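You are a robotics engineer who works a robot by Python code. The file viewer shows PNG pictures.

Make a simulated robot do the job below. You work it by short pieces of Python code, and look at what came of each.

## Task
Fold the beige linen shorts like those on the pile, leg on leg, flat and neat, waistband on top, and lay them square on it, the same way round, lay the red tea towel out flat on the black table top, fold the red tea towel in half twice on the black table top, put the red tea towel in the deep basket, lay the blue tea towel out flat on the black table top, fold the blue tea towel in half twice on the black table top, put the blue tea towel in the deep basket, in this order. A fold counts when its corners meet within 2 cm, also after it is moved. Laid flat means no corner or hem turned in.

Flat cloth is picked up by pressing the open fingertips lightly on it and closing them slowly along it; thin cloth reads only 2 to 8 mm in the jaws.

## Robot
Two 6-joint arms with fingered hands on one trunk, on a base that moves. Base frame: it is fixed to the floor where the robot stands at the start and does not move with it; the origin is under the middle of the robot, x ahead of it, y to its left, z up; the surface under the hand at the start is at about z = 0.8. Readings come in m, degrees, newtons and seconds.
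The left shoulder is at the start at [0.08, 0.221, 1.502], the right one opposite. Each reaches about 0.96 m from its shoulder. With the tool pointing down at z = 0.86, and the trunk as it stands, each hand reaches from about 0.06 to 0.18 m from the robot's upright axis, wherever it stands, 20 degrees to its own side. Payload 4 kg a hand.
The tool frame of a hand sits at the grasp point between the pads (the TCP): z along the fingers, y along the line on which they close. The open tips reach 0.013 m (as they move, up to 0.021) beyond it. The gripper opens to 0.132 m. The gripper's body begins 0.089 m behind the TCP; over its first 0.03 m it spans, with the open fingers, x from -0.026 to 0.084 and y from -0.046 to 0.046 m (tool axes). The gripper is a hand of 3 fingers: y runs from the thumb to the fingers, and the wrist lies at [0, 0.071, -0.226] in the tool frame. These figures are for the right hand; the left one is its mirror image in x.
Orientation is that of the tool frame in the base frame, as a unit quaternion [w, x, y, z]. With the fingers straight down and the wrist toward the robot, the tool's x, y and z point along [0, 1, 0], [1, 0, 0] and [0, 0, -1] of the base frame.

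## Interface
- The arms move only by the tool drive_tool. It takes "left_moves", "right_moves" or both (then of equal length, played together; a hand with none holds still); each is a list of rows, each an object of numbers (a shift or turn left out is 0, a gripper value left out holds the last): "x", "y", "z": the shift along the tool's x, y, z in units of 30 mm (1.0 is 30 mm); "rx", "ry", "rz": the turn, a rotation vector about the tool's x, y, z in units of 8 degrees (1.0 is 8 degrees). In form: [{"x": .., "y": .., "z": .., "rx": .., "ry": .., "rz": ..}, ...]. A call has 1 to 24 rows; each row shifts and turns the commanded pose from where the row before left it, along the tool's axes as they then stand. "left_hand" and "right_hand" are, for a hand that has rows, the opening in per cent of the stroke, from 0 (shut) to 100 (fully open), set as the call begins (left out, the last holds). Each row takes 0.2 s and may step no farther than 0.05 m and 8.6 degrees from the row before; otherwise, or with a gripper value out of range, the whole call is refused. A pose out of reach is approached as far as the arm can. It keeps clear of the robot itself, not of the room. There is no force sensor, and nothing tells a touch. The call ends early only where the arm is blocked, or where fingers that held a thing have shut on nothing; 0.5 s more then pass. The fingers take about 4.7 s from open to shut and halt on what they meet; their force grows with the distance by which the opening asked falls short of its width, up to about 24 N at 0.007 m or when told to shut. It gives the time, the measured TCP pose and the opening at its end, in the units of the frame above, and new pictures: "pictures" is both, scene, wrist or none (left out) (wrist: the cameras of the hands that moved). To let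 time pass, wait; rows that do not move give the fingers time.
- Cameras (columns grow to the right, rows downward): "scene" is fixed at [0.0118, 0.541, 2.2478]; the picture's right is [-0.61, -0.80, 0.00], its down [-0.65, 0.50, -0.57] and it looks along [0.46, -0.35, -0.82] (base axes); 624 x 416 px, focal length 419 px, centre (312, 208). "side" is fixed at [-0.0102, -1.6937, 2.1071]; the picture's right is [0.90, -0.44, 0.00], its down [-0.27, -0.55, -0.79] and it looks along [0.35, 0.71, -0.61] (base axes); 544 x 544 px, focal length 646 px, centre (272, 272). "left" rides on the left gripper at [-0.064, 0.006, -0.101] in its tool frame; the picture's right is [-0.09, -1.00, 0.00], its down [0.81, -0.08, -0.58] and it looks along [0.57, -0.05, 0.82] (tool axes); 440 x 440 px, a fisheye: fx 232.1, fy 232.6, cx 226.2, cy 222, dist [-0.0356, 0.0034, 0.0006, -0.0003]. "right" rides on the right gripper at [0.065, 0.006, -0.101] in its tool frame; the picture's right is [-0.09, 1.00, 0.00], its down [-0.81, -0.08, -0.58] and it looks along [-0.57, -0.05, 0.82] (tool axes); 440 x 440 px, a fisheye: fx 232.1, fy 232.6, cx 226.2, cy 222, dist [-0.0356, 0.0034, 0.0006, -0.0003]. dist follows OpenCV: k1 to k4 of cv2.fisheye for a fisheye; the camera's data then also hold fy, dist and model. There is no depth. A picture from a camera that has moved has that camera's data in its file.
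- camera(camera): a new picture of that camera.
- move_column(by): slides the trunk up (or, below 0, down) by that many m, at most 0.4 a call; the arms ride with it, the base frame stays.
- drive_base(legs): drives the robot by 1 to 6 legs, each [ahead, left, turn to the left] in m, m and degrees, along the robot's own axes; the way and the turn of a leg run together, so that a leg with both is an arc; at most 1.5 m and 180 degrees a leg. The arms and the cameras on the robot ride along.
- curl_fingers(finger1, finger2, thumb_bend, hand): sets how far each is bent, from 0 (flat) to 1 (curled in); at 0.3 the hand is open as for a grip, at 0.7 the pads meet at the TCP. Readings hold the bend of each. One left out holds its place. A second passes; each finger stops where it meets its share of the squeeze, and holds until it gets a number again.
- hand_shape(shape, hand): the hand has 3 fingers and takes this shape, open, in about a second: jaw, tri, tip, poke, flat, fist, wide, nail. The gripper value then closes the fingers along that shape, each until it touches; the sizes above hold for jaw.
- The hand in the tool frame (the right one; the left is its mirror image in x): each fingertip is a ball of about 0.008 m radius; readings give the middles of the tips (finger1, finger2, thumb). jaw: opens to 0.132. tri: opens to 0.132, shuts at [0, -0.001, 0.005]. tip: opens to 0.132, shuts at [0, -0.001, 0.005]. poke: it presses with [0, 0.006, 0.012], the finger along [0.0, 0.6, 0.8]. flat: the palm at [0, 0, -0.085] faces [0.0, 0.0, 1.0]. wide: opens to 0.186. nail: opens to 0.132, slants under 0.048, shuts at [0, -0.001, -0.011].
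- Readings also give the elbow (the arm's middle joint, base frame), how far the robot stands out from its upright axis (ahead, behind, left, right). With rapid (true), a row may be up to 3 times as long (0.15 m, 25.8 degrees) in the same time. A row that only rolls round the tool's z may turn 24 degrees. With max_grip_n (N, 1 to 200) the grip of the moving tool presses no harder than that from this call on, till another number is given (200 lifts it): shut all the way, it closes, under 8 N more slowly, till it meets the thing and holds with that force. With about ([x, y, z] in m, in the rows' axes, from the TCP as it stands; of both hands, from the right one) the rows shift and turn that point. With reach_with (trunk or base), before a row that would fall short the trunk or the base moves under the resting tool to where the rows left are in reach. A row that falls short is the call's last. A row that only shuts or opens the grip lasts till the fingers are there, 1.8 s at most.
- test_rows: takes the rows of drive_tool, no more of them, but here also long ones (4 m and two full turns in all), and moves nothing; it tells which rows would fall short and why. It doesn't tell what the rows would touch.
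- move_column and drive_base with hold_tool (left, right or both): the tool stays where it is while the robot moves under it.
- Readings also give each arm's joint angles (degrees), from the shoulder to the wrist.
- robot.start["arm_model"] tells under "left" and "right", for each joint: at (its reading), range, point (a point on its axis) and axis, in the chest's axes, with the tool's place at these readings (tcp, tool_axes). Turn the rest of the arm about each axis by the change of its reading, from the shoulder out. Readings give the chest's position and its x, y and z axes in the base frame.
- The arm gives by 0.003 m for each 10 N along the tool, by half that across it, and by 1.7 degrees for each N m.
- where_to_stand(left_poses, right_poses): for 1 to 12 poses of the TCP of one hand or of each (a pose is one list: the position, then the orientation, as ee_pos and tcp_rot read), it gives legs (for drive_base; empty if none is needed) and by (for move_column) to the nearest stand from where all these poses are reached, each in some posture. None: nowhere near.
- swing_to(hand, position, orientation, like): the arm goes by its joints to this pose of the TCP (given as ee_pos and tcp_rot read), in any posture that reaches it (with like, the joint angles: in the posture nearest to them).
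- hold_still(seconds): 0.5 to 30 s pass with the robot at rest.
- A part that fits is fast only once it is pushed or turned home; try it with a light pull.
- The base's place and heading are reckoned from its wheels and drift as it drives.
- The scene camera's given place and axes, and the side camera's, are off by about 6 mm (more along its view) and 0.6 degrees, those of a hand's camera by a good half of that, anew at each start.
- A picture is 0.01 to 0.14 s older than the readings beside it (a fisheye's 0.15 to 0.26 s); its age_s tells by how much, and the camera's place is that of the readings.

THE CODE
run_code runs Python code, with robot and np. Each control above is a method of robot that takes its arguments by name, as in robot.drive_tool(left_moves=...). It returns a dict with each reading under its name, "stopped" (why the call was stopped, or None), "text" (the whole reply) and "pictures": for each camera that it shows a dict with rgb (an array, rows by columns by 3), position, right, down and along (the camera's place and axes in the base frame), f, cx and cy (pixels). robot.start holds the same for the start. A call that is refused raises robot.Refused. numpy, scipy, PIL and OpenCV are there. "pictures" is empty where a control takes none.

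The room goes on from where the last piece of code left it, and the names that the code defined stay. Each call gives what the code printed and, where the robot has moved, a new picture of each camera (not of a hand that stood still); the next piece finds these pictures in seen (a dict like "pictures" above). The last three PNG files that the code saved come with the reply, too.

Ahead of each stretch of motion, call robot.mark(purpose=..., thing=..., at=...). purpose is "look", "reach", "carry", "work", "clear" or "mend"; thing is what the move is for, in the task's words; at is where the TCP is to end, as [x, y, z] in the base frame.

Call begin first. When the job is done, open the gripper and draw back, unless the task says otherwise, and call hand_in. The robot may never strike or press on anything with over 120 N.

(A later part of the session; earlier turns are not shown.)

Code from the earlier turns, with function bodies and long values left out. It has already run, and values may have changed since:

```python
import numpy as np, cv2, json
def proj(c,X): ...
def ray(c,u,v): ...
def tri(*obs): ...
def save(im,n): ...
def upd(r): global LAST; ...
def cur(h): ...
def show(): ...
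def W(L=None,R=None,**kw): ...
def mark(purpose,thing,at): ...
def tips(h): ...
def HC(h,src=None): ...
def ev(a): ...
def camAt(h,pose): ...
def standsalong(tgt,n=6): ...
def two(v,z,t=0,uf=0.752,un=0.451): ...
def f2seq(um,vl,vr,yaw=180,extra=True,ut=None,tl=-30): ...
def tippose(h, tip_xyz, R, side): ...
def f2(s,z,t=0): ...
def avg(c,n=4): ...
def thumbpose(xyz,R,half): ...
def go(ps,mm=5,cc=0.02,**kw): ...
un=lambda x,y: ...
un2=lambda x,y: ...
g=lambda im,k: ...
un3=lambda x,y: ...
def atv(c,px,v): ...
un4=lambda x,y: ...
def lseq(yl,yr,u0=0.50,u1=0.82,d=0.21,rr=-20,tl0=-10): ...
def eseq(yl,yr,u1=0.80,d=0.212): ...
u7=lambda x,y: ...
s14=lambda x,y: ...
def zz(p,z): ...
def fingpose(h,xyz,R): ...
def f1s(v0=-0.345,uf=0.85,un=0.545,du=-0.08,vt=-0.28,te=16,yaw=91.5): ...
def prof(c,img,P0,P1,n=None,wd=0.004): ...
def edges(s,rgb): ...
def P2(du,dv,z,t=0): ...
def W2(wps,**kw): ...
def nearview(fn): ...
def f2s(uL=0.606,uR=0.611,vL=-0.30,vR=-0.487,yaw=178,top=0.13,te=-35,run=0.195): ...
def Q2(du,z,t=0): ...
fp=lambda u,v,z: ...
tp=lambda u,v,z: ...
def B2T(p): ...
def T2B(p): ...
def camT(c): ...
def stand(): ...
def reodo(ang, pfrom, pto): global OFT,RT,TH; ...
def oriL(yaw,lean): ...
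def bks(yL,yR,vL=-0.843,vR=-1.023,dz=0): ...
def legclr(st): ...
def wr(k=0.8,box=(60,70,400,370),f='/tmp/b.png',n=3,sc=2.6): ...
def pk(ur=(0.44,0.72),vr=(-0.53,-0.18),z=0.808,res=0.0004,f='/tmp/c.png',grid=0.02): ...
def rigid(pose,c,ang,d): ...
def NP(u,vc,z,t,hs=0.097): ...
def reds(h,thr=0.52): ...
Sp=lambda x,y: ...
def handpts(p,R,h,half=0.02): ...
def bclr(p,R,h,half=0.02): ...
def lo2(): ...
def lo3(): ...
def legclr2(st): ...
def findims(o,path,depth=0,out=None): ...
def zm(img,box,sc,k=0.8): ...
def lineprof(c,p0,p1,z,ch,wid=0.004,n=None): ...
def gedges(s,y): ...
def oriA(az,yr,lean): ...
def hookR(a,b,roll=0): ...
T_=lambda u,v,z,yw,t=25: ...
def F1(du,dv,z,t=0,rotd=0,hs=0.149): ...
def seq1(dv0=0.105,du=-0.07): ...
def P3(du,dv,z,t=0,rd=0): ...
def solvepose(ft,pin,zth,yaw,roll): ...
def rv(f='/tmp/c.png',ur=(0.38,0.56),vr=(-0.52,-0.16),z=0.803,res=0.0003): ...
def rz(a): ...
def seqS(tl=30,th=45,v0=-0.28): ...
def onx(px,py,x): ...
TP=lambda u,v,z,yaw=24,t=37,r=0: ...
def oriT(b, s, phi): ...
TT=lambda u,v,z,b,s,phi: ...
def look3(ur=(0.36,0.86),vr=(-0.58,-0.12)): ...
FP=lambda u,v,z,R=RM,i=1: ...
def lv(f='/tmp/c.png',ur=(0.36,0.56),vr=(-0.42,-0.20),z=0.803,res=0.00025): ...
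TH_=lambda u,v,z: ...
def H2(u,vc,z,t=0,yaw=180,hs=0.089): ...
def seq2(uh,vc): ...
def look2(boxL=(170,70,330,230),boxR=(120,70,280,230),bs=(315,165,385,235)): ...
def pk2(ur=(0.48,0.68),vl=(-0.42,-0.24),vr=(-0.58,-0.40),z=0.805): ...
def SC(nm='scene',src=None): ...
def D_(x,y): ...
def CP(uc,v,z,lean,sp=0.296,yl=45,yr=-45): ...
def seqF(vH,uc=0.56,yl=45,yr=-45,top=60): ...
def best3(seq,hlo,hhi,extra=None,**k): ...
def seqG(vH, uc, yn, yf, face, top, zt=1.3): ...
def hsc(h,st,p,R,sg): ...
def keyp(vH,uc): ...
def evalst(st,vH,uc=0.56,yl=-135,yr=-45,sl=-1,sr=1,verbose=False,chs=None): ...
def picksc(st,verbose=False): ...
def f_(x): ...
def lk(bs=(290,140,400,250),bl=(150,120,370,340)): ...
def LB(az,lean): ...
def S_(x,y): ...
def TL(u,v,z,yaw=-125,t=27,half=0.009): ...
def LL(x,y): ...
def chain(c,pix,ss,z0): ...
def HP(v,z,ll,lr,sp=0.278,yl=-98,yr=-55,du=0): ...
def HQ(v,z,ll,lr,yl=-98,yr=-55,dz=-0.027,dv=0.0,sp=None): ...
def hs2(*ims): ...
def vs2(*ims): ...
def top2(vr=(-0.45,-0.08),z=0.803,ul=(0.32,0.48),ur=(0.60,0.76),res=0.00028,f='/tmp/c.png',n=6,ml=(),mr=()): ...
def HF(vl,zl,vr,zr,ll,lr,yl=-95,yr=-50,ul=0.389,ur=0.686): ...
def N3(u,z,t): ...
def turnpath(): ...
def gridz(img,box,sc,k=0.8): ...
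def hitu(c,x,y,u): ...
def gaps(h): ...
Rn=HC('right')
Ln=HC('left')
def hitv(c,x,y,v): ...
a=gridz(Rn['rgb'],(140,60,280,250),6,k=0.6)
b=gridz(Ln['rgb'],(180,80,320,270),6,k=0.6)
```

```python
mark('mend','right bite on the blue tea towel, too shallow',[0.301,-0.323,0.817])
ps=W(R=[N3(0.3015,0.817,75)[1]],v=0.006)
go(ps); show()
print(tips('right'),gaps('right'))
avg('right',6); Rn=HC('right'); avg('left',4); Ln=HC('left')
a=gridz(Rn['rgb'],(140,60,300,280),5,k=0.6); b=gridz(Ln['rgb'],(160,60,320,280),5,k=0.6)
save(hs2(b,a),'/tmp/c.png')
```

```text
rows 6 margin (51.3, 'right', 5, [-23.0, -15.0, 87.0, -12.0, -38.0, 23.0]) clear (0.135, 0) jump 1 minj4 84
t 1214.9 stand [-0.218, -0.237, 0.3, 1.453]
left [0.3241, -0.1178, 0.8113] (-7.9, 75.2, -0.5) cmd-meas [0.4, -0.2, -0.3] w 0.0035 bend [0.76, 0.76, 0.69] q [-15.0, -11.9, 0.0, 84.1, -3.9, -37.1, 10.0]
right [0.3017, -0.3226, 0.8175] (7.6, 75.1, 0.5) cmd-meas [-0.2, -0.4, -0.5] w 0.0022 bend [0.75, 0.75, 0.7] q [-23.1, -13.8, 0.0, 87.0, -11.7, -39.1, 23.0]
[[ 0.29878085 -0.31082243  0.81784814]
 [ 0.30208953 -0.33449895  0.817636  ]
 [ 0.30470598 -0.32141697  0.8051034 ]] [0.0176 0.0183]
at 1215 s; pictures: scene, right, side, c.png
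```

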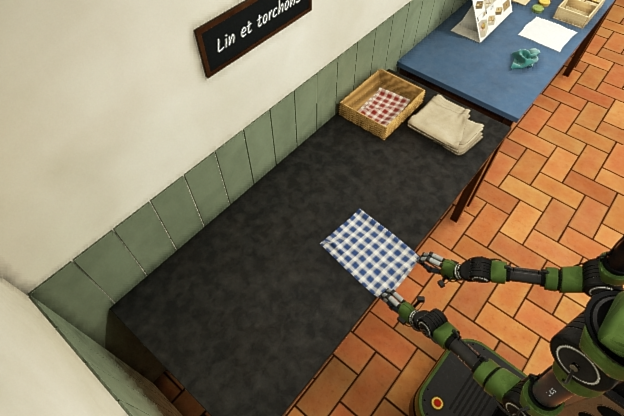

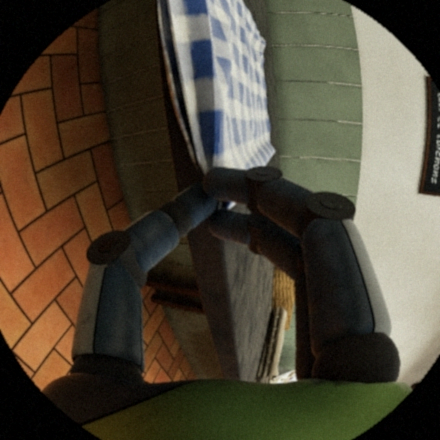

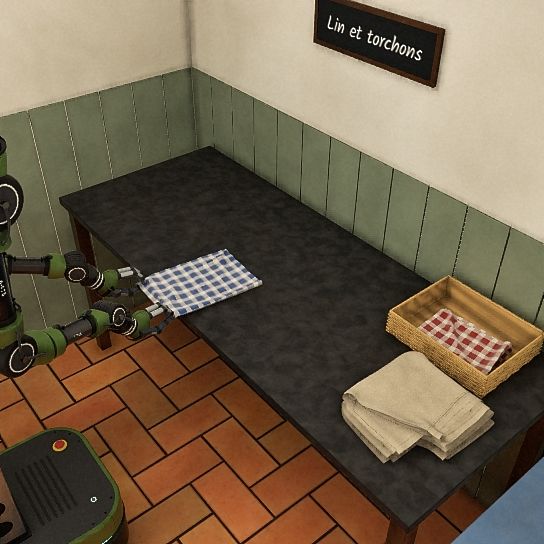

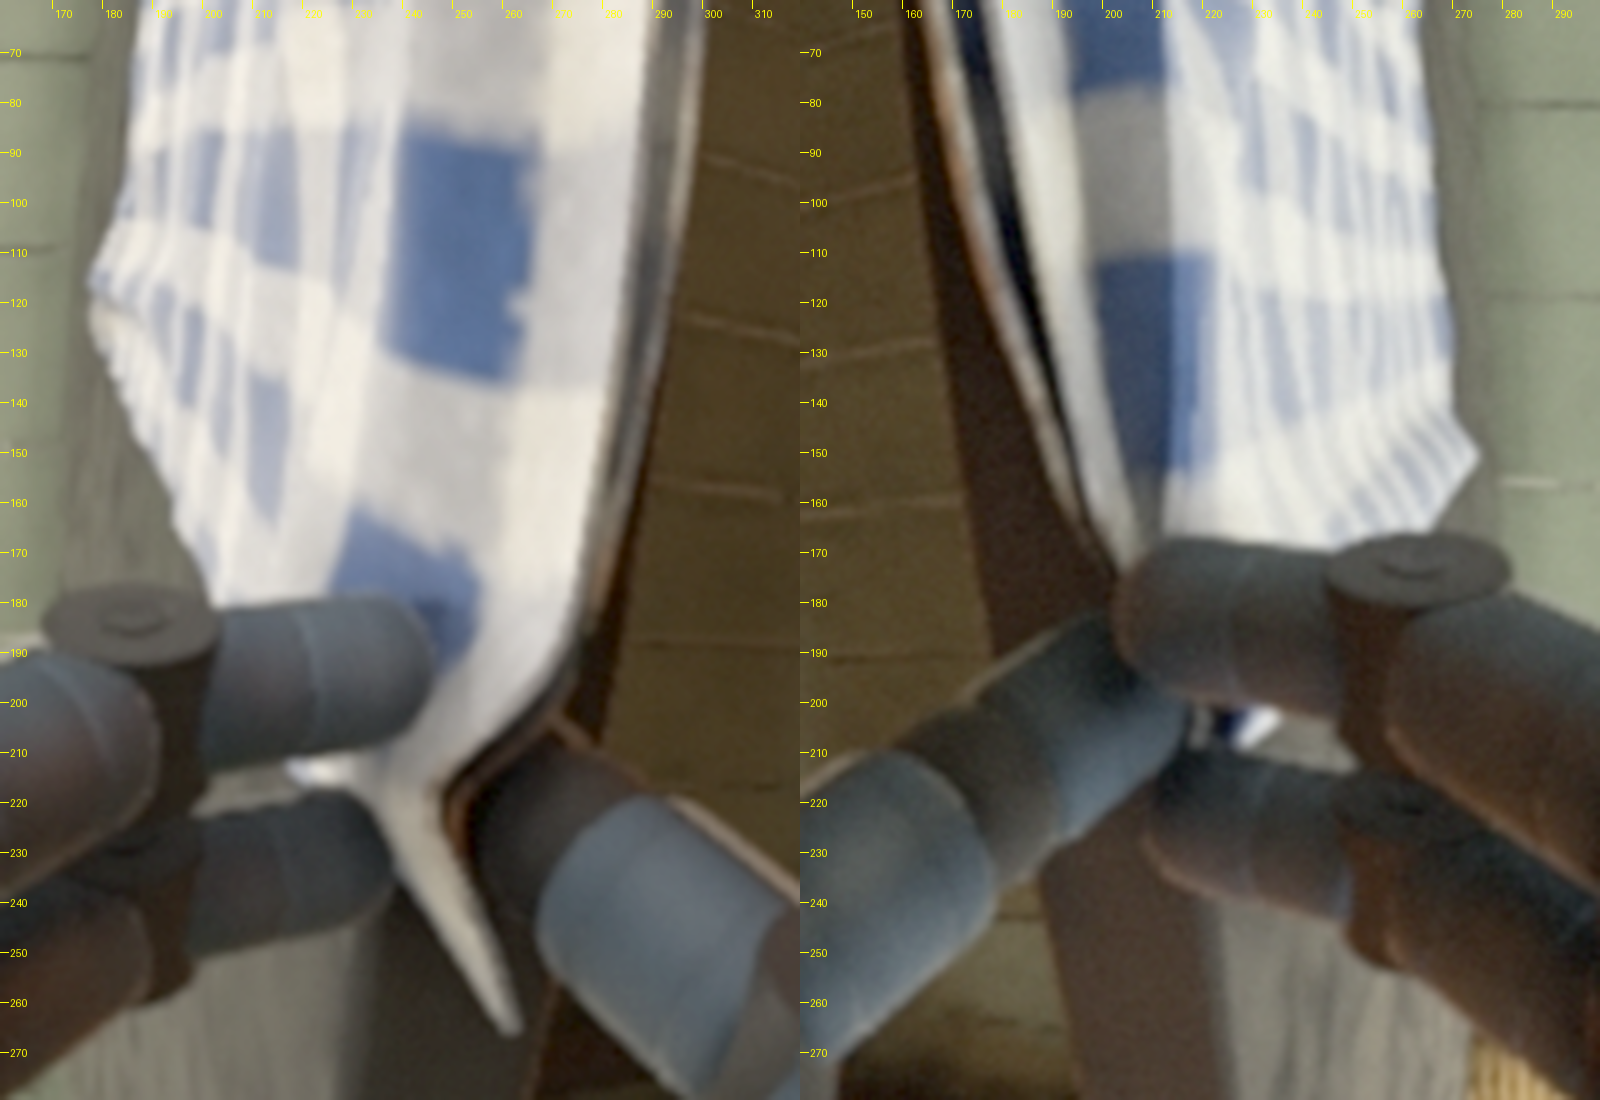

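```python
ps=W(R=[N3(0.298,0.800,75)[1]],v=0.003)
go(ps,rh=42); 
upd(robot.hold_still(seconds=0.8)); show()
print(tips('right'))
avg('right',6); Rn=HC('right'); avg('left',4); Ln=HC('left')
a=gridz(Rn['rgb'],(120,0,300,280),4,k=0.6); b=gridz(Ln['rgb'],(160,0,340,280),4,k=0.6)
save(hs2(b,a),'/tmp/c.png')
```

```text
rows 8 margin (51.3, 'right', 0, [-23.0, -15.0, 87.0, -12.0, -38.0, 24.0]) clear (0.136, 0) jump 1 minj4 84
t 1217.6 stand [-0.218, -0.237, 0.3, 1.453]
left [0.3241, -0.1177, 0.8113] (-7.9, 75.2, -0.5) cmd-meas [0.4, -0.3, -0.3] w 0.0035 bend [0.76, 0.76, 0.69] q [-15.0, -11.9, 0.0, 84.1, -3.9, -37.1, 10.0]
right [0.2988, -0.3222, 0.8004] (7.6, 75.1, 0.5) cmd-meas [-0.8, -0.8, -0.4] w 0.0554 bend [0.53, 0.53, 0.53] q [-23.4, -13.1, 0.0, 83.2, -12.8, -36.2, 24.6]
[[ 0.31267401 -0.309442    0.83497096]
 [ 0.31465231 -0.33395194  0.83325366]
 [ 0.29271077 -0.32190477  0.76290926]]
at 1218 s; pictures: scene, right, side, c.png
```

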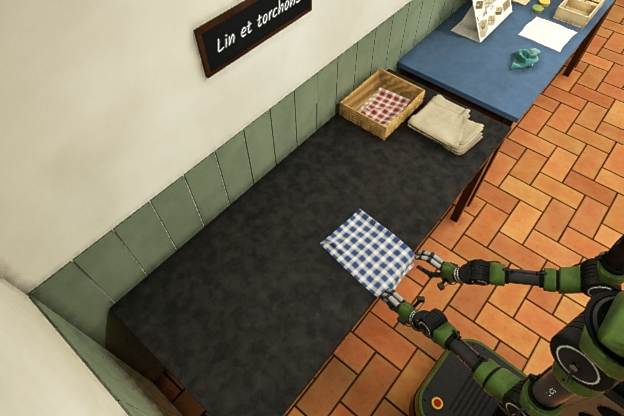

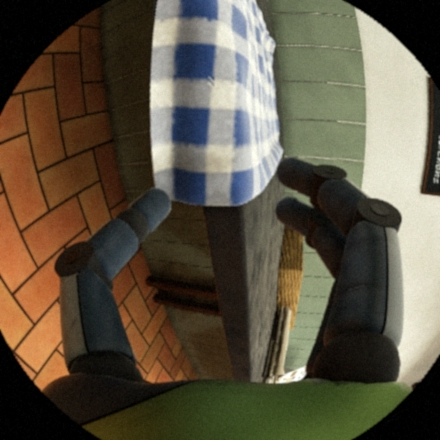

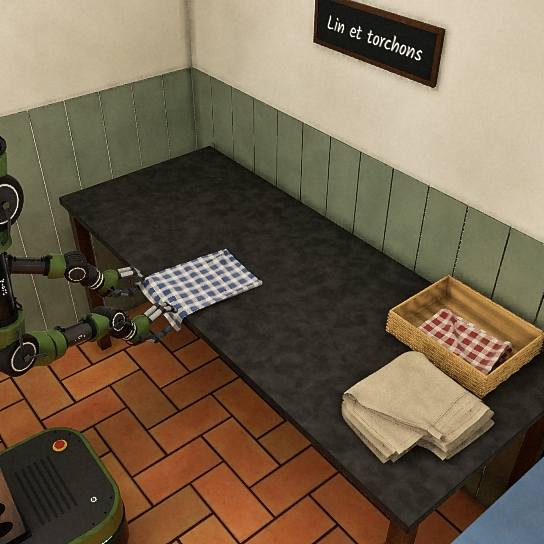

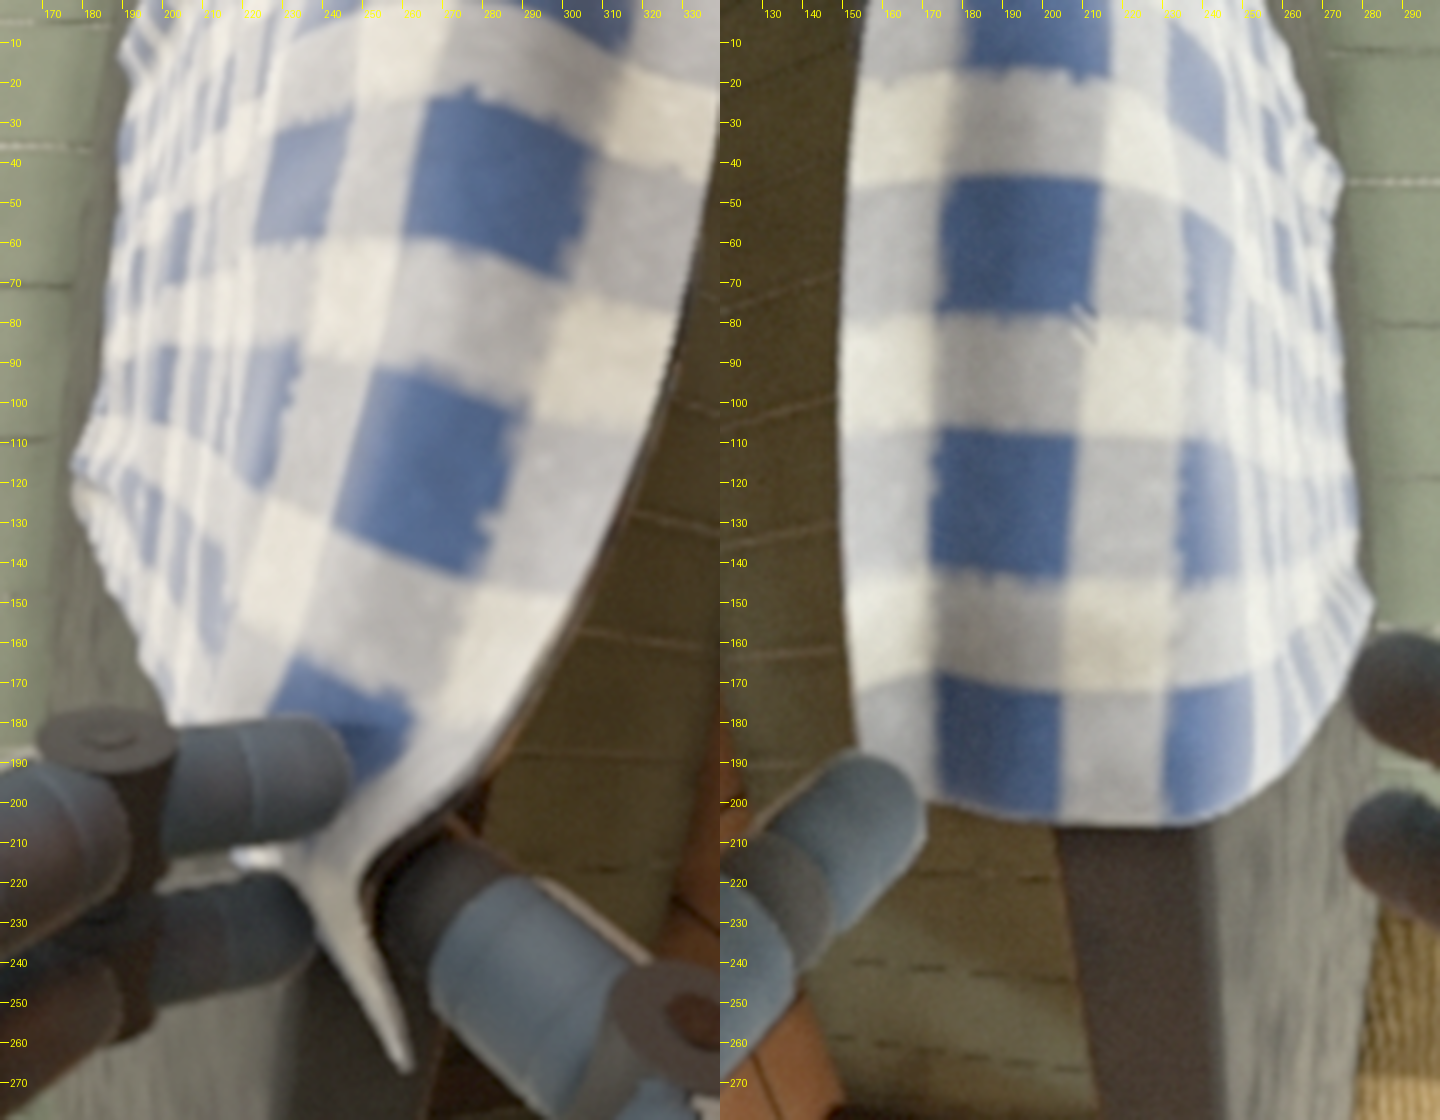

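```python
print(tri((Ln,265,25),(Rn,217,19)))
print(tri((Ln,308,36),(Rn,178,19)))
print(tri((Ln,336,45),(Rn,154,22)))
print(tri((Ln,247,28),(Rn,232,24)))
print(Rn['position'])
for v,pts in [(-0.258,[(149.5,81),(174,78),(212,79),(235,82),(250,90)]),(-0.276,[(149,106.5),(173,106),(209.5,107),(234,108),(250,112)]),(-0.298,[(150.5,144),(172,143),(206,145),(233,145),(251,144)]),(-0.316,[(153,173),(174,168),(205,171),(231,172),(252,168)]),(-0.339,[(174,200),(204,205),(230,205),(252,200)])]:
    print(v,[np.round(hitv(Rn,x,y,v)[[0,2]],4).tolist() for x,y in pts])
```

```text
(array([ 0.32502915, -0.2158355 ,  0.79954642]), [0.0003, 0.0003])
(array([ 0.31613809, -0.21340252,  0.77967266]), [0.0008, 0.0008])
(array([ 0.3106141 , -0.21248343,  0.76646133]), [0.0004, 0.0004])
(array([ 0.33650801, -0.21642183,  0.80505706]), [0.0001, 0.0001])
[ 0.1938319  -0.27542283  0.83603602]
-0.258 [[0.277, 0.7817], [0.2846, 0.7892], [0.3085, 0.7981], [0.3334, 0.8039], [0.4044, 0.8004]]
-0.276 [[0.1862, 0.8411], [0.183, 0.8419], [0.1678, 0.8453], [0.1086, 0.857], [0.2308, 0.8295]]
-0.298 [[0.3812, 0.7054], [0.3682, 0.7368], [0.3402, 0.7786], [0.3341, 0.7989], [0.336, 0.81]]
-0.316 [[0.3395, 0.732], [0.3508, 0.7451], [0.3384, 0.7763], [0.3347, 0.7959], [0.3445, 0.8081]]
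-0.339 [[0.34, 0.7464], [0.332, 0.7749], [0.3332, 0.7936], [0.343, 0.8072]]
at 1218 s; pictures: none, as the robot has not moved
```

```python
from scipy.optimize import brentq
rows={'edge':[(152,46),(149,106.5),(153,173)],'b1lo':[(176,44),(173,106),(174,168)],'b1hi':[(215,44),(209.5,107),(205,171)],'b2lo':[(235,52),(234,108),(231,172)]}
for k,p in rows.items():
    for a,b in ((0,1),(1,2)):
        f=lambda u: np.linalg.norm(hitu(Rn,*p[a],u)-hitu(Rn,*p[b],u))-0.0393
        u=brentq(f,0.22,0.5); print(k,np.round(hitu(Rn,*p[a],u),4),np.round(hitu(Rn,*p[b],u),4))
avg('side',8); avg('scene',8)
save(hs2(zm(seen['side']['rgb'],(130,270,210,345),10,0.8),zm(seen['scene']['rgb'],(370,235,445,310),10,0.8)),'/tmp/c.png')
```

```text
edge [ 0.3139 -0.2275  0.7615] [ 0.3139 -0.2663  0.7552]
edge [ 0.3039 -0.267   0.7619] [ 0.3039 -0.3061  0.7574]
b1lo [ 0.317  -0.23    0.7759] [ 0.317  -0.2689  0.7699]
b1lo [ 0.3188 -0.2688  0.7689] [ 0.3188 -0.3077  0.7636]
b1hi [ 0.3227 -0.2339  0.7972] [ 0.3227 -0.2726  0.7901]
b1hi [ 0.3214 -0.2726  0.7906] [ 0.3214 -0.3112  0.7833]
b2lo [ 0.3439 -0.2353  0.8035] [ 0.3439 -0.2744  0.7992]
b2lo [ 0.326  -0.2745  0.8036] [ 0.326  -0.3135  0.7984]
at 1218 s; pictures: c.png
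```

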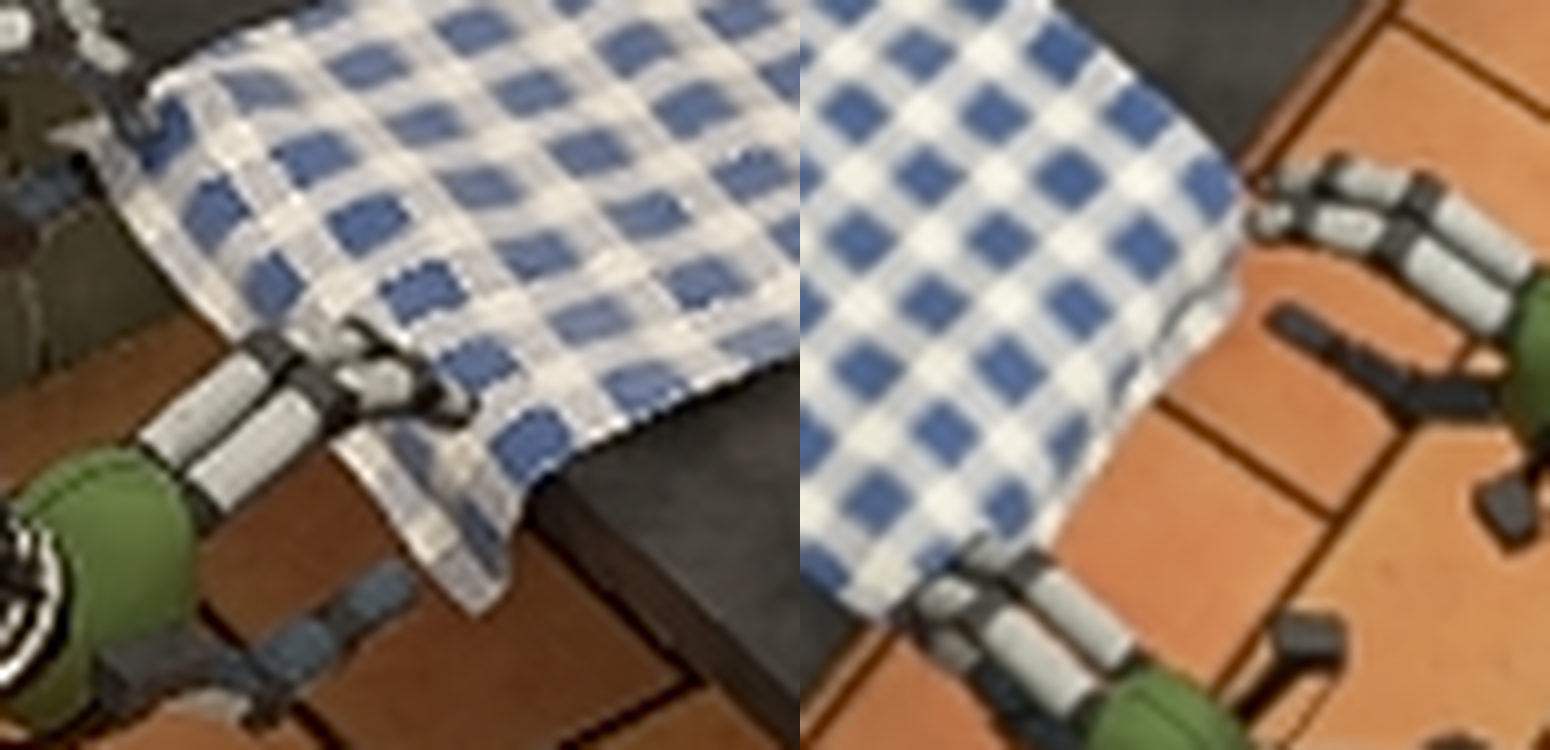

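```python
mark('mend','right bite on the blue tea towel',[0.329,-0.314,0.77])
upd(robot.curl_fingers(finger1=0.3,finger2=0.3,thumb_bend=0.69,hand='right')); show()
t=tips('right'); print(t)
Rr=N3(0.3,0.8,75)[1][1]
off=t[2]-cur('right')[0] if not isinstance(cur('right'),dict) else None
print(off)
```

```text
t 1219.4 stand [-0.218, -0.237, 0.3, 1.453]
left [0.3241, -0.1177, 0.8113] (-7.9, 75.2, -0.5) cmd-meas [0.4, -0.3, -0.3] w 0.0035 bend [0.76, 0.76, 0.69] q [-15.0, -11.9, 0.0, 84.1, -3.9, -37.1, 10.0]
right [0.2988, -0.3222, 0.8004] (7.6, 75.1, 0.5) cmd-meas [-0.8, -0.8, -0.4] w 0.06 bend [0.36, 0.38, 0.69] q [-23.4, -13.1, 0.0, 83.2, -12.8, -36.2, 24.6]
[[ 0.31961297 -0.30954375  0.85961504]
 [ 0.32309972 -0.33312919  0.85738796]
 [ 0.29997733 -0.32159425  0.78860344]]
[ 0.0011329   0.00064625 -0.01179656]
at 1219 s; pictures: scene, right, side
```

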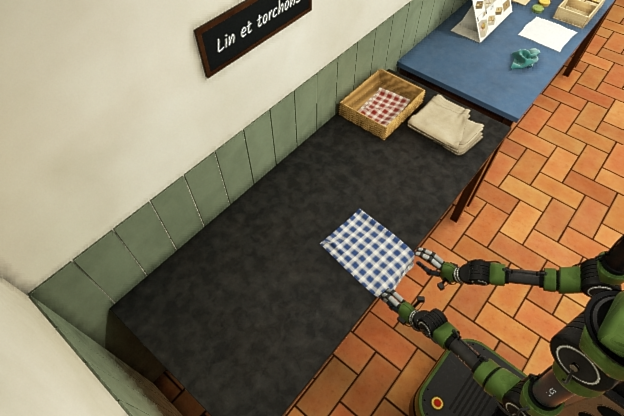

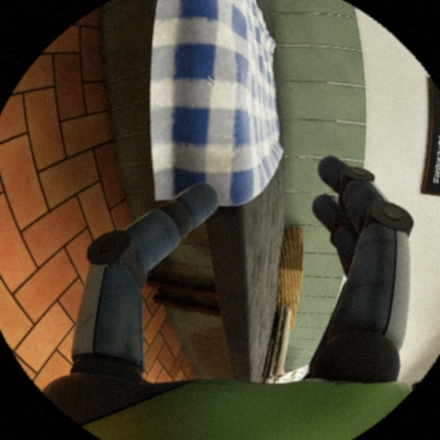

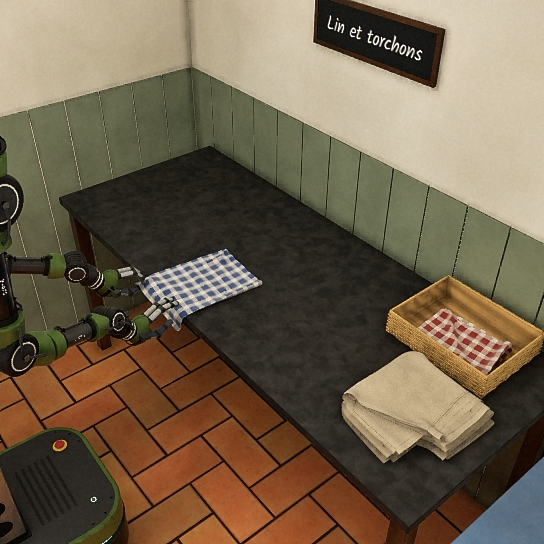

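```python
def TBr(u,v,z,t=75):
    Rr=N3(0.3,0.8,t)[1][1]
    return (np.array([u,v,z])-Rr@np.array([0,-0.0112,0.0041]),Rr)
print(TBr(0.3,-0.3216,0.7886)[0])
ps=W(R=[TBr(0.290,-0.317,0.762),TBr(0.294,-0.314,0.740),TBr(0.312,-0.314,0.737),TBr(0.332,-0.314,0.741)],v=0.012)
go(ps); show(); print(tips('right'))
R1=Rn
avg('right',6); Rn=HC('right'); avg('left',4); Ln=HC('left')
a=gridz(Rn['rgb'],(140,20,360,300),4,k=0.6); avg('side',6)
save(hs2(a,zm(seen['side']['rgb'],(130,270,210,360),10,0.8)),'/tmp/c.png')
```

```text
[ 0.29897702 -0.32217061  0.8004692 ]
rows 10 margin (52.0, 'right', 9, [-22.0, -5.0, 66.0, -15.0, -27.0, 27.0]) clear (0.135, 8) jump 3 minj4 66
t 1221.9 stand [-0.219, -0.237, 0.3, 1.453]
left [0.3241, -0.1177, 0.8114] (-7.9, 75.2, -0.5) cmd-meas [0.4, -0.3, -0.4] w 0.0035 bend [0.76, 0.76, 0.69] q [-15.0, -11.9, 0.0, 84.2, -3.9, -37.1, 10.0]
right [0.3311, -0.3137, 0.7531] (7.6, 75.1, 0.5) cmd-meas [-0.1, -0.9, -0.2] w 0.0702 bend [0.3, 0.3, 0.69] q [-22.4, -4.1, 0.0, 65.6, -15.1, -27.7, 26.8]
[[ 0.35216671 -0.30090775  0.82403291]
 [ 0.35669829 -0.32429564  0.82307835]
 [ 0.33221699 -0.31301203  0.74130344]]
at 1222 s; pictures: scene, right, side, c.png
```

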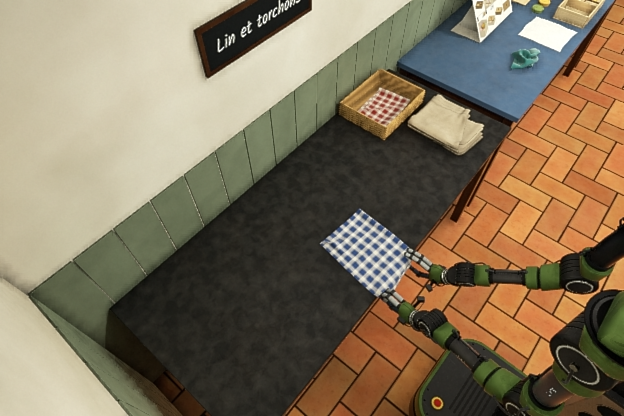

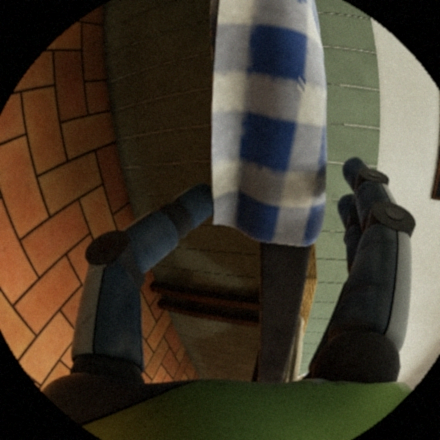

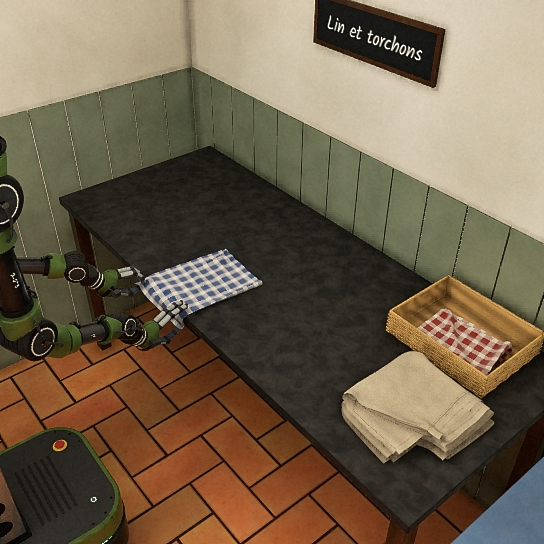

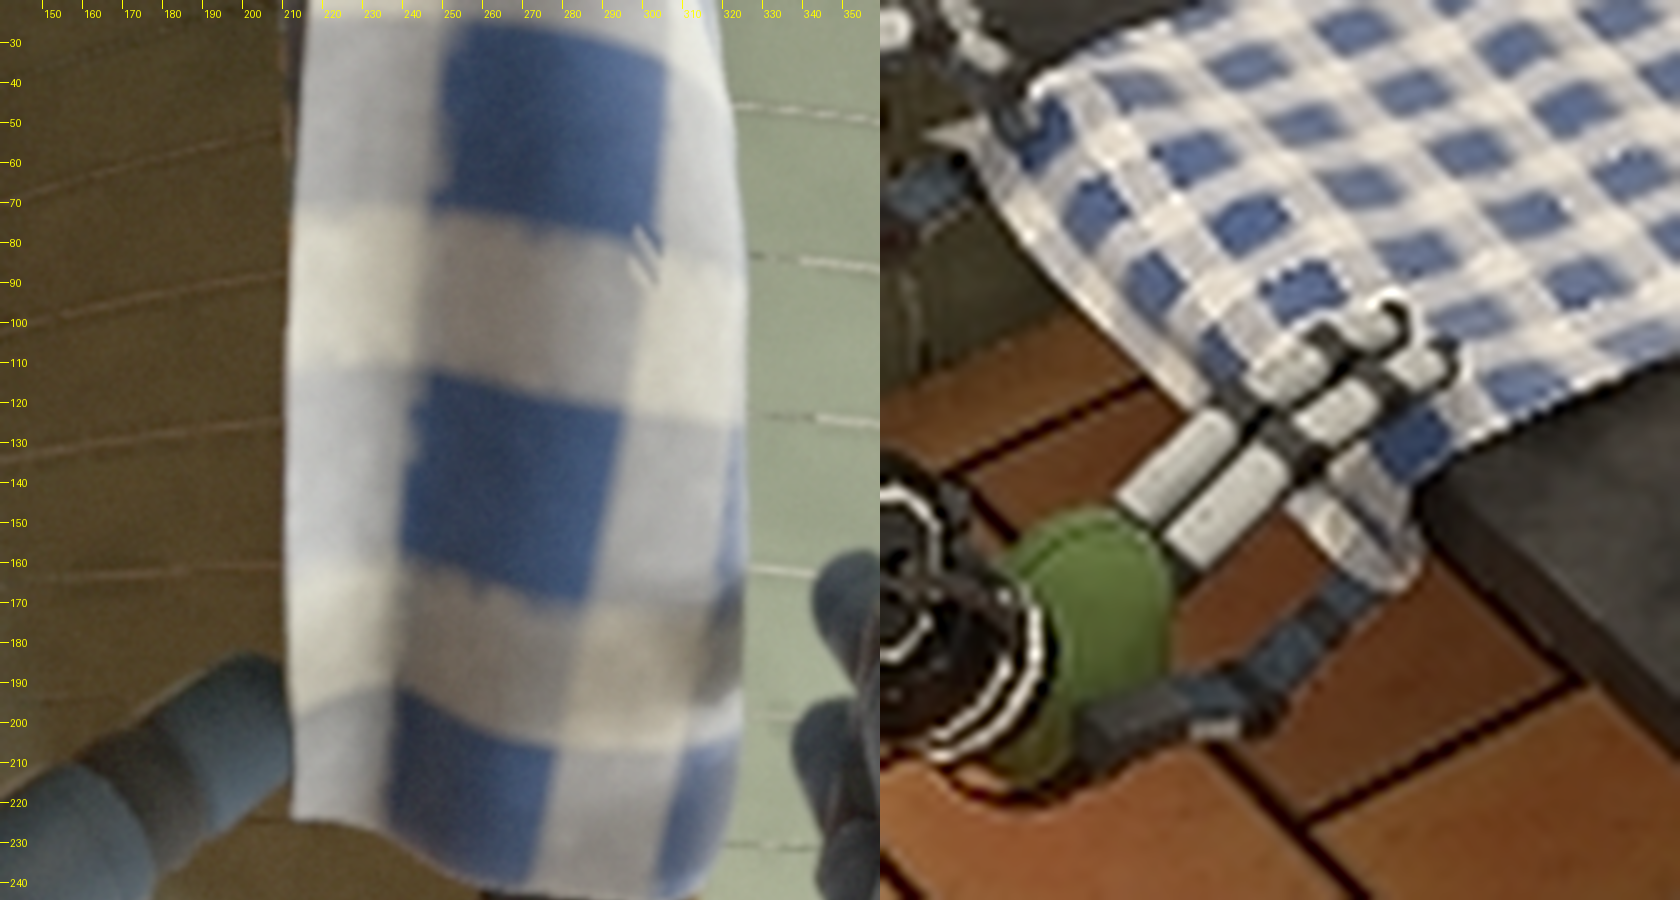

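```python
for nm,a,b in [('corner',(156,199.5),(212,224.5)),('b1lo',(174,200),(236,227)),('b1hi',(204,205),(272,241)),('b2lo',(230,205),(304,243)),('S6 edge',(153,173),(211.5,198)),('S6 lo',(174,168),(238,191.5)),('S6 hi',(205,171),(279,206))]:
    print(nm,tri((R1,*a),(Rn,*b)))
for y in (260,300): print(hitu(Rn,260,y,0.337))
```

```text
corner (array([ 0.31929787, -0.32520808,  0.74777309]), [0.0045, 0.0045])
b1lo (array([ 0.32329808, -0.32766241,  0.75932461]), [0.004, 0.004])
b1hi (array([ 0.32761614, -0.33508467,  0.77805794]), [0.0019, 0.0019])
b2lo (array([ 0.3296207 , -0.33595265,  0.79545239]), [0.0014, 0.0014])
S6 edge (array([ 0.3126434 , -0.30608251,  0.7530186 ]), [0.0026, 0.0026])
S6 lo (array([ 0.32243159, -0.30643846,  0.76283747]), [0.0023, 0.0023])
S6 hi (array([ 0.32415123, -0.31170688,  0.78235712]), [0.0003, 0.0003])
[ 0.337      -0.35336186  0.77091567]
[ 0.337      -0.38937102  0.77092446]
at 1222 s; pictures: none, as the robot has not moved
```

```python
ps=W(R=[TBr(0.337,-0.314,0.752,84),TBr(0.335,-0.314,0.759,88),TBr(0.326,-0.315,0.763,88),TBr(0.317,-0.316,0.773,86),TBr(0.310,-0.317,0.785,81),TBr(0.306,-0.319,0.797,75)],v=0.006,w=3)
go(ps); show(); print(tips('right'))
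R1=Rn
avg('right',6); Rn=HC('right'); avg('left',4); Ln=HC('left')
a=gridz(Rn['rgb'],(120,20,340,300),4,k=0.6); avg('side',6)
save(hs2(a,zm(seen['side']['rgb'],(130,270,210,360),10,0.8)),'/tmp/c.png')
```

```text
rows 15 margin (45.4, 'right', 4, [-24.0, -5.0, 59.0, -56.0, -14.0, 67.0]) clear (0.131, 11) jump 14 minj4 59
t 1225.4 stand [-0.218, -0.237, 0.3, 1.453]
left [0.3242, -0.1177, 0.8113] (-7.9, 75.1, -0.5) cmd-meas [0.3, -0.3, -0.3] w 0.0035 bend [0.76, 0.76, 0.69] q [-15.0, -11.9, 0.0, 84.1, -3.9, -37.1, 10.0]
right [0.3053, -0.3184, 0.8091] (7.6, 75.0, 0.5) cmd-meas [-0.3, -1.2, -0.2] w 0.0706 bend [0.3, 0.3, 0.69] q [-23.5, -12.6, 0.0, 84.5, -12.1, -38.0, 23.9]
[[ 0.32661607 -0.30580884  0.88000328]
 [ 0.33116098 -0.32919052  0.87896382]
 [ 0.30641051 -0.3176783   0.79730188]]
at 1225 s; pictures: scene, right, side, c.png
```

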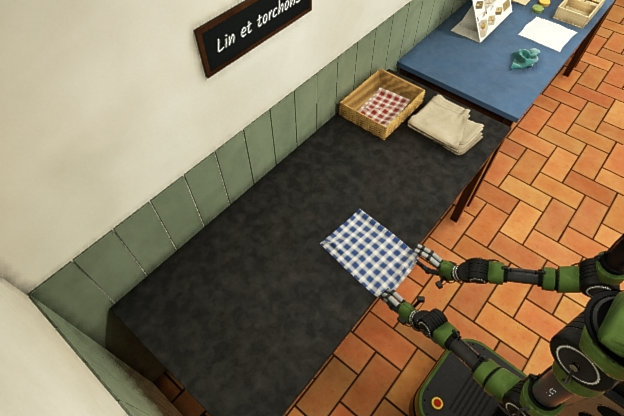

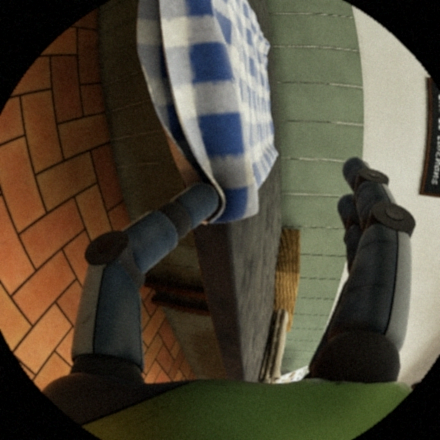

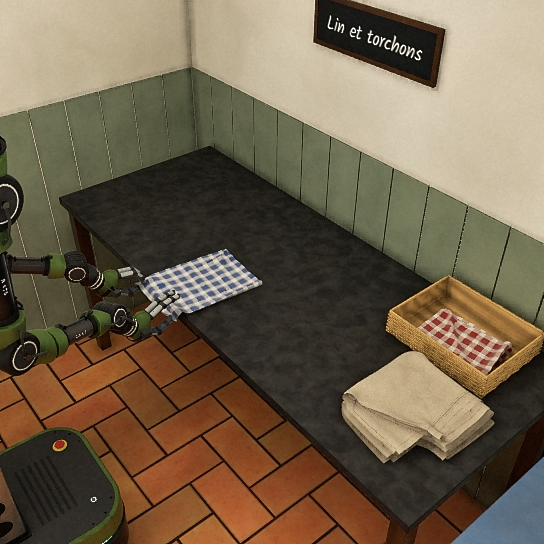

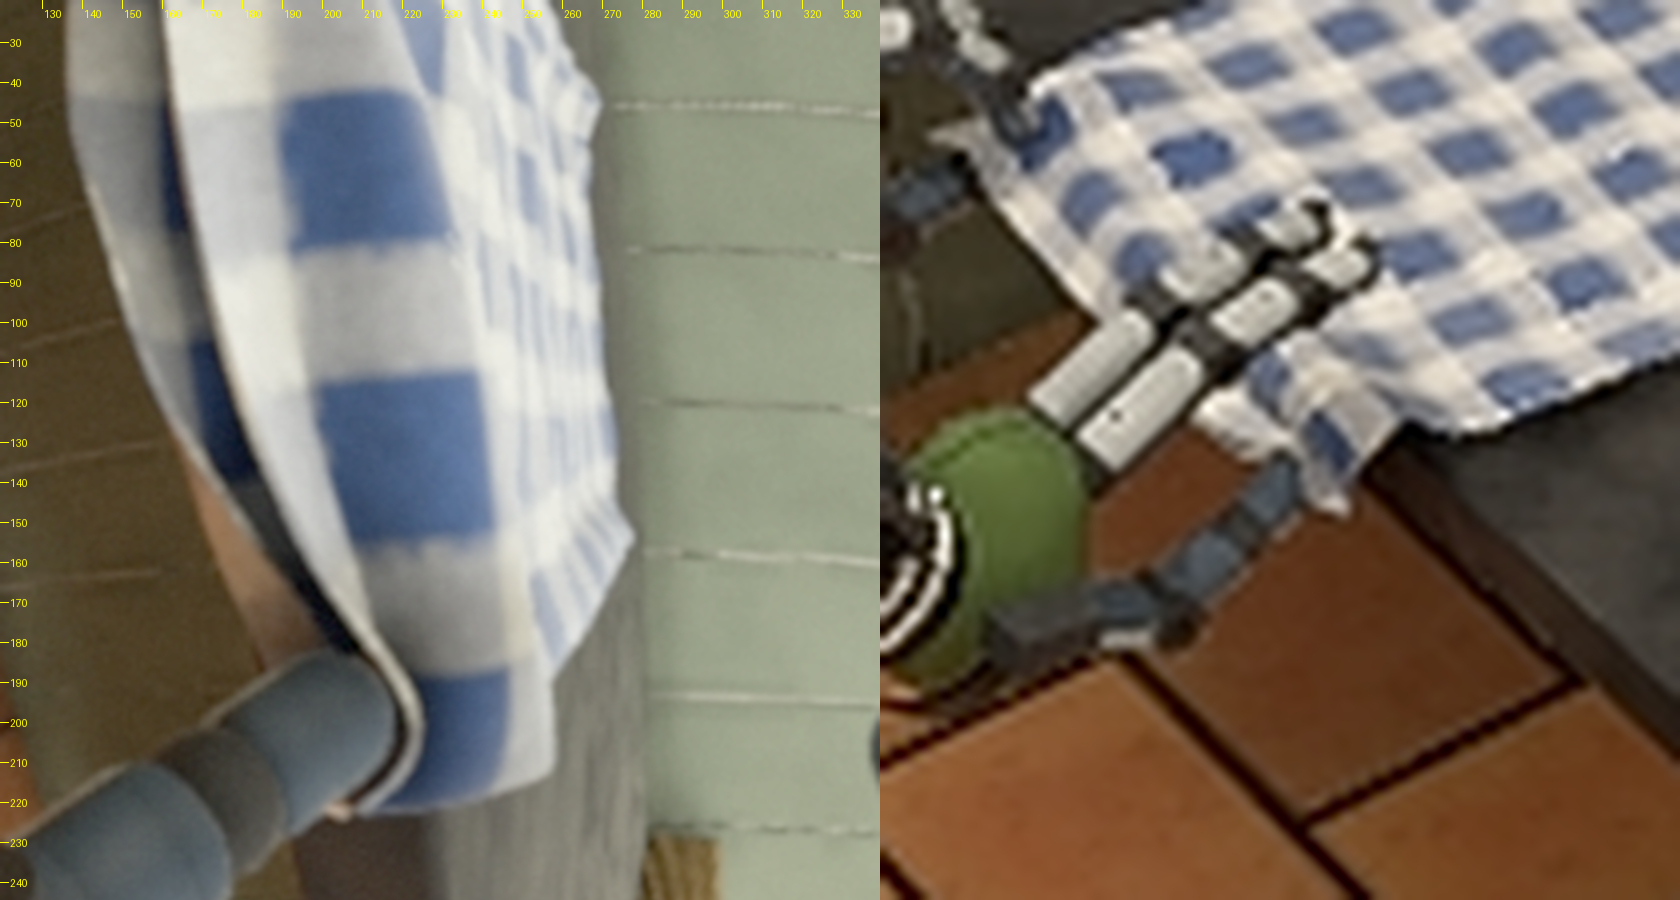

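```python
def NR(u,v,z,t=75): return (np.array([u,v,z]),N3(0.3,0.8,t)[1][1])
ps=W(R=[NR(0.290,-0.317,0.795),NR(0.282,-0.315,0.775),NR(0.285,-0.314,0.758)],v=0.012)
go(ps)
upd(robot.curl_fingers(thumb_bend=0.48,hand='right')); show(); print(tips('right'))
avg('right',6); Rn=HC('right'); avg('left',4); Ln=HC('left')
a=gridz(Rn['rgb'],(120,20,340,300),4,k=0.6); avg('side',6)
save(hs2(a,zm(seen['side']['rgb'],(130,270,210,360),10,0.8)),'/tmp/c.png')
```

```text
rows 7 margin (51.7, 'right', 2, [-26.0, -14.0, 82.0, -16.0, -34.0, 30.0]) clear (0.132, 0) jump 3 minj4 73
t 1228.7 stand [-0.218, -0.237, 0.3, 1.453]
left [0.3241, -0.1177, 0.8113] (-7.9, 75.2, -0.5) cmd-meas [0.4, -0.3, -0.3] w 0.0035 bend [0.76, 0.76, 0.69] q [-15.0, -11.9, 0.0, 84.1, -3.9, -37.1, 10.0]
right [0.2855, -0.3126, 0.7579] (7.6, 75.0, 0.5) cmd-meas [-0.5, -1.4, 0.1] w 0.1043 bend [0.3, 0.3, 0.48] q [-26.5, -10.7, 0.0, 73.0, -18.8, -29.5, 33.2]
[[ 0.30675208 -0.30007978  0.82880328]
 [ 0.31129699 -0.32346146  0.82776382]
 [ 0.27807786 -0.31246976  0.71306643]]
at 1229 s; pictures: scene, right, side, c.png
```

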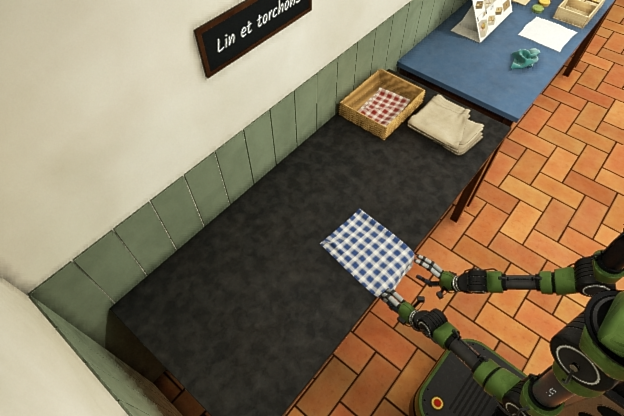

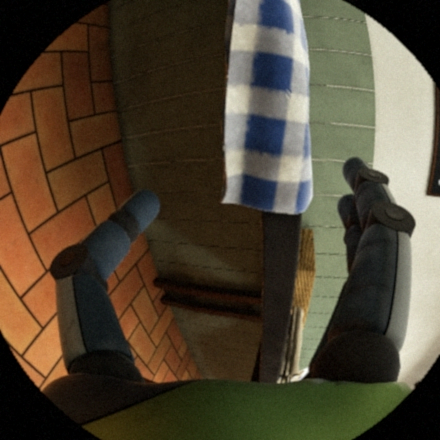

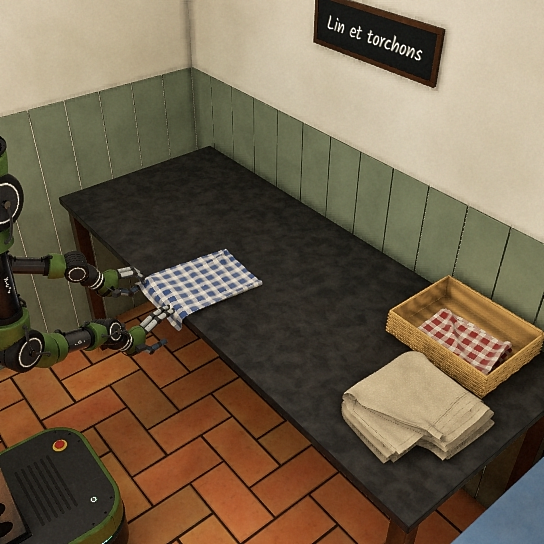

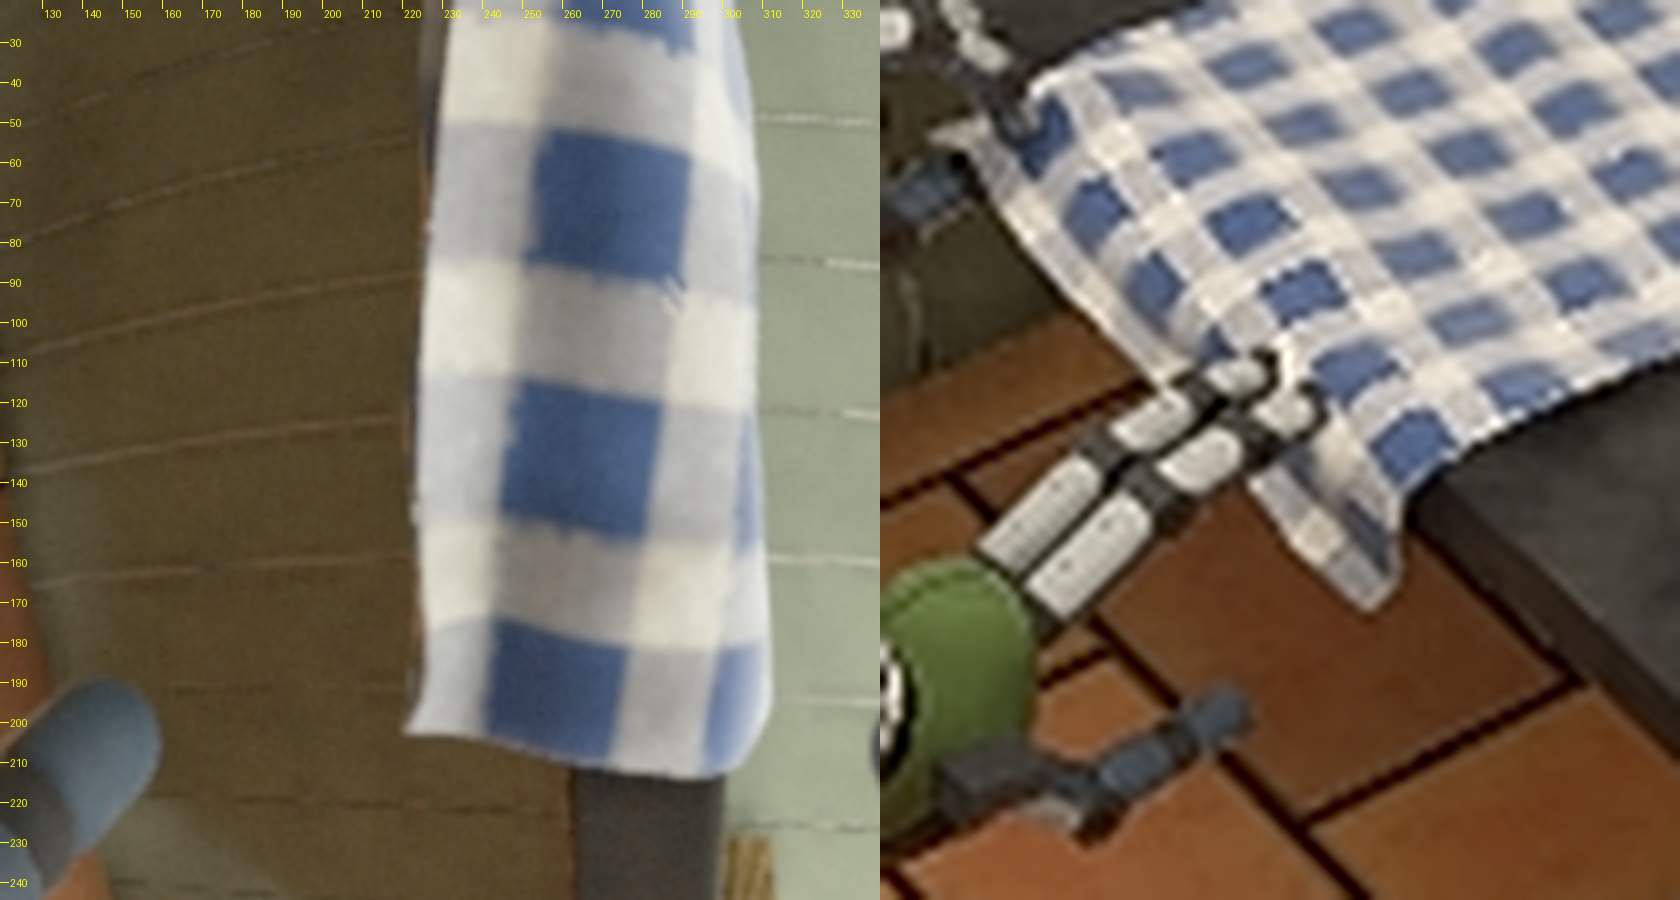

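```python
ps=W(R=[NR(0.356,-0.315,0.757)],v=0.018)
go(ps)
upd(robot.curl_fingers(thumb_bend=0.76,hand='right')); upd(robot.hold_still(seconds=0.7)); show(); print(tips('right'))
R1=Rn
avg('right',6); Rn=HC('right')
a=gridz(Rn['rgb'],(100,20,400,400),3,k=0.6); avg('side',6)
save(hs2(a,zm(seen['side']['rgb'],(130,270,210,360),10,0.8)),'/tmp/c.png')
```

```text
rows 6 margin (49.4, 'right', 5, [-20.0, -2.0, 63.0, -13.0, -27.0, 23.0]) clear (0.134, 2) jump 3 minj4 63
t 1232.7 stand [-0.218, -0.237, 0.3, 1.453]
left [0.3241, -0.1176, 0.8113] (-7.9, 75.2, -0.5) cmd-meas [0.4, -0.4, -0.3] w 0.0035 bend [0.76, 0.76, 0.69] q [-15.0, -11.9, 0.0, 84.2, -3.9, -37.1, 10.0]
right [0.3562, -0.3136, 0.7571] (7.6, 75.0, 0.5) cmd-meas [-0.2, -1.4, -0.1] w 0.0603 bend [0.3, 0.3, 0.76] q [-20.6, -0.9, 0.0, 63.0, -12.4, -27.9, 22.9]
[[ 0.37754186 -0.30107348  0.82800328]
 [ 0.38208677 -0.32445516  0.82696382]
 [ 0.35568059 -0.31416127  0.75590491]]
at 1233 s; pictures: scene, right, side, c.png
```

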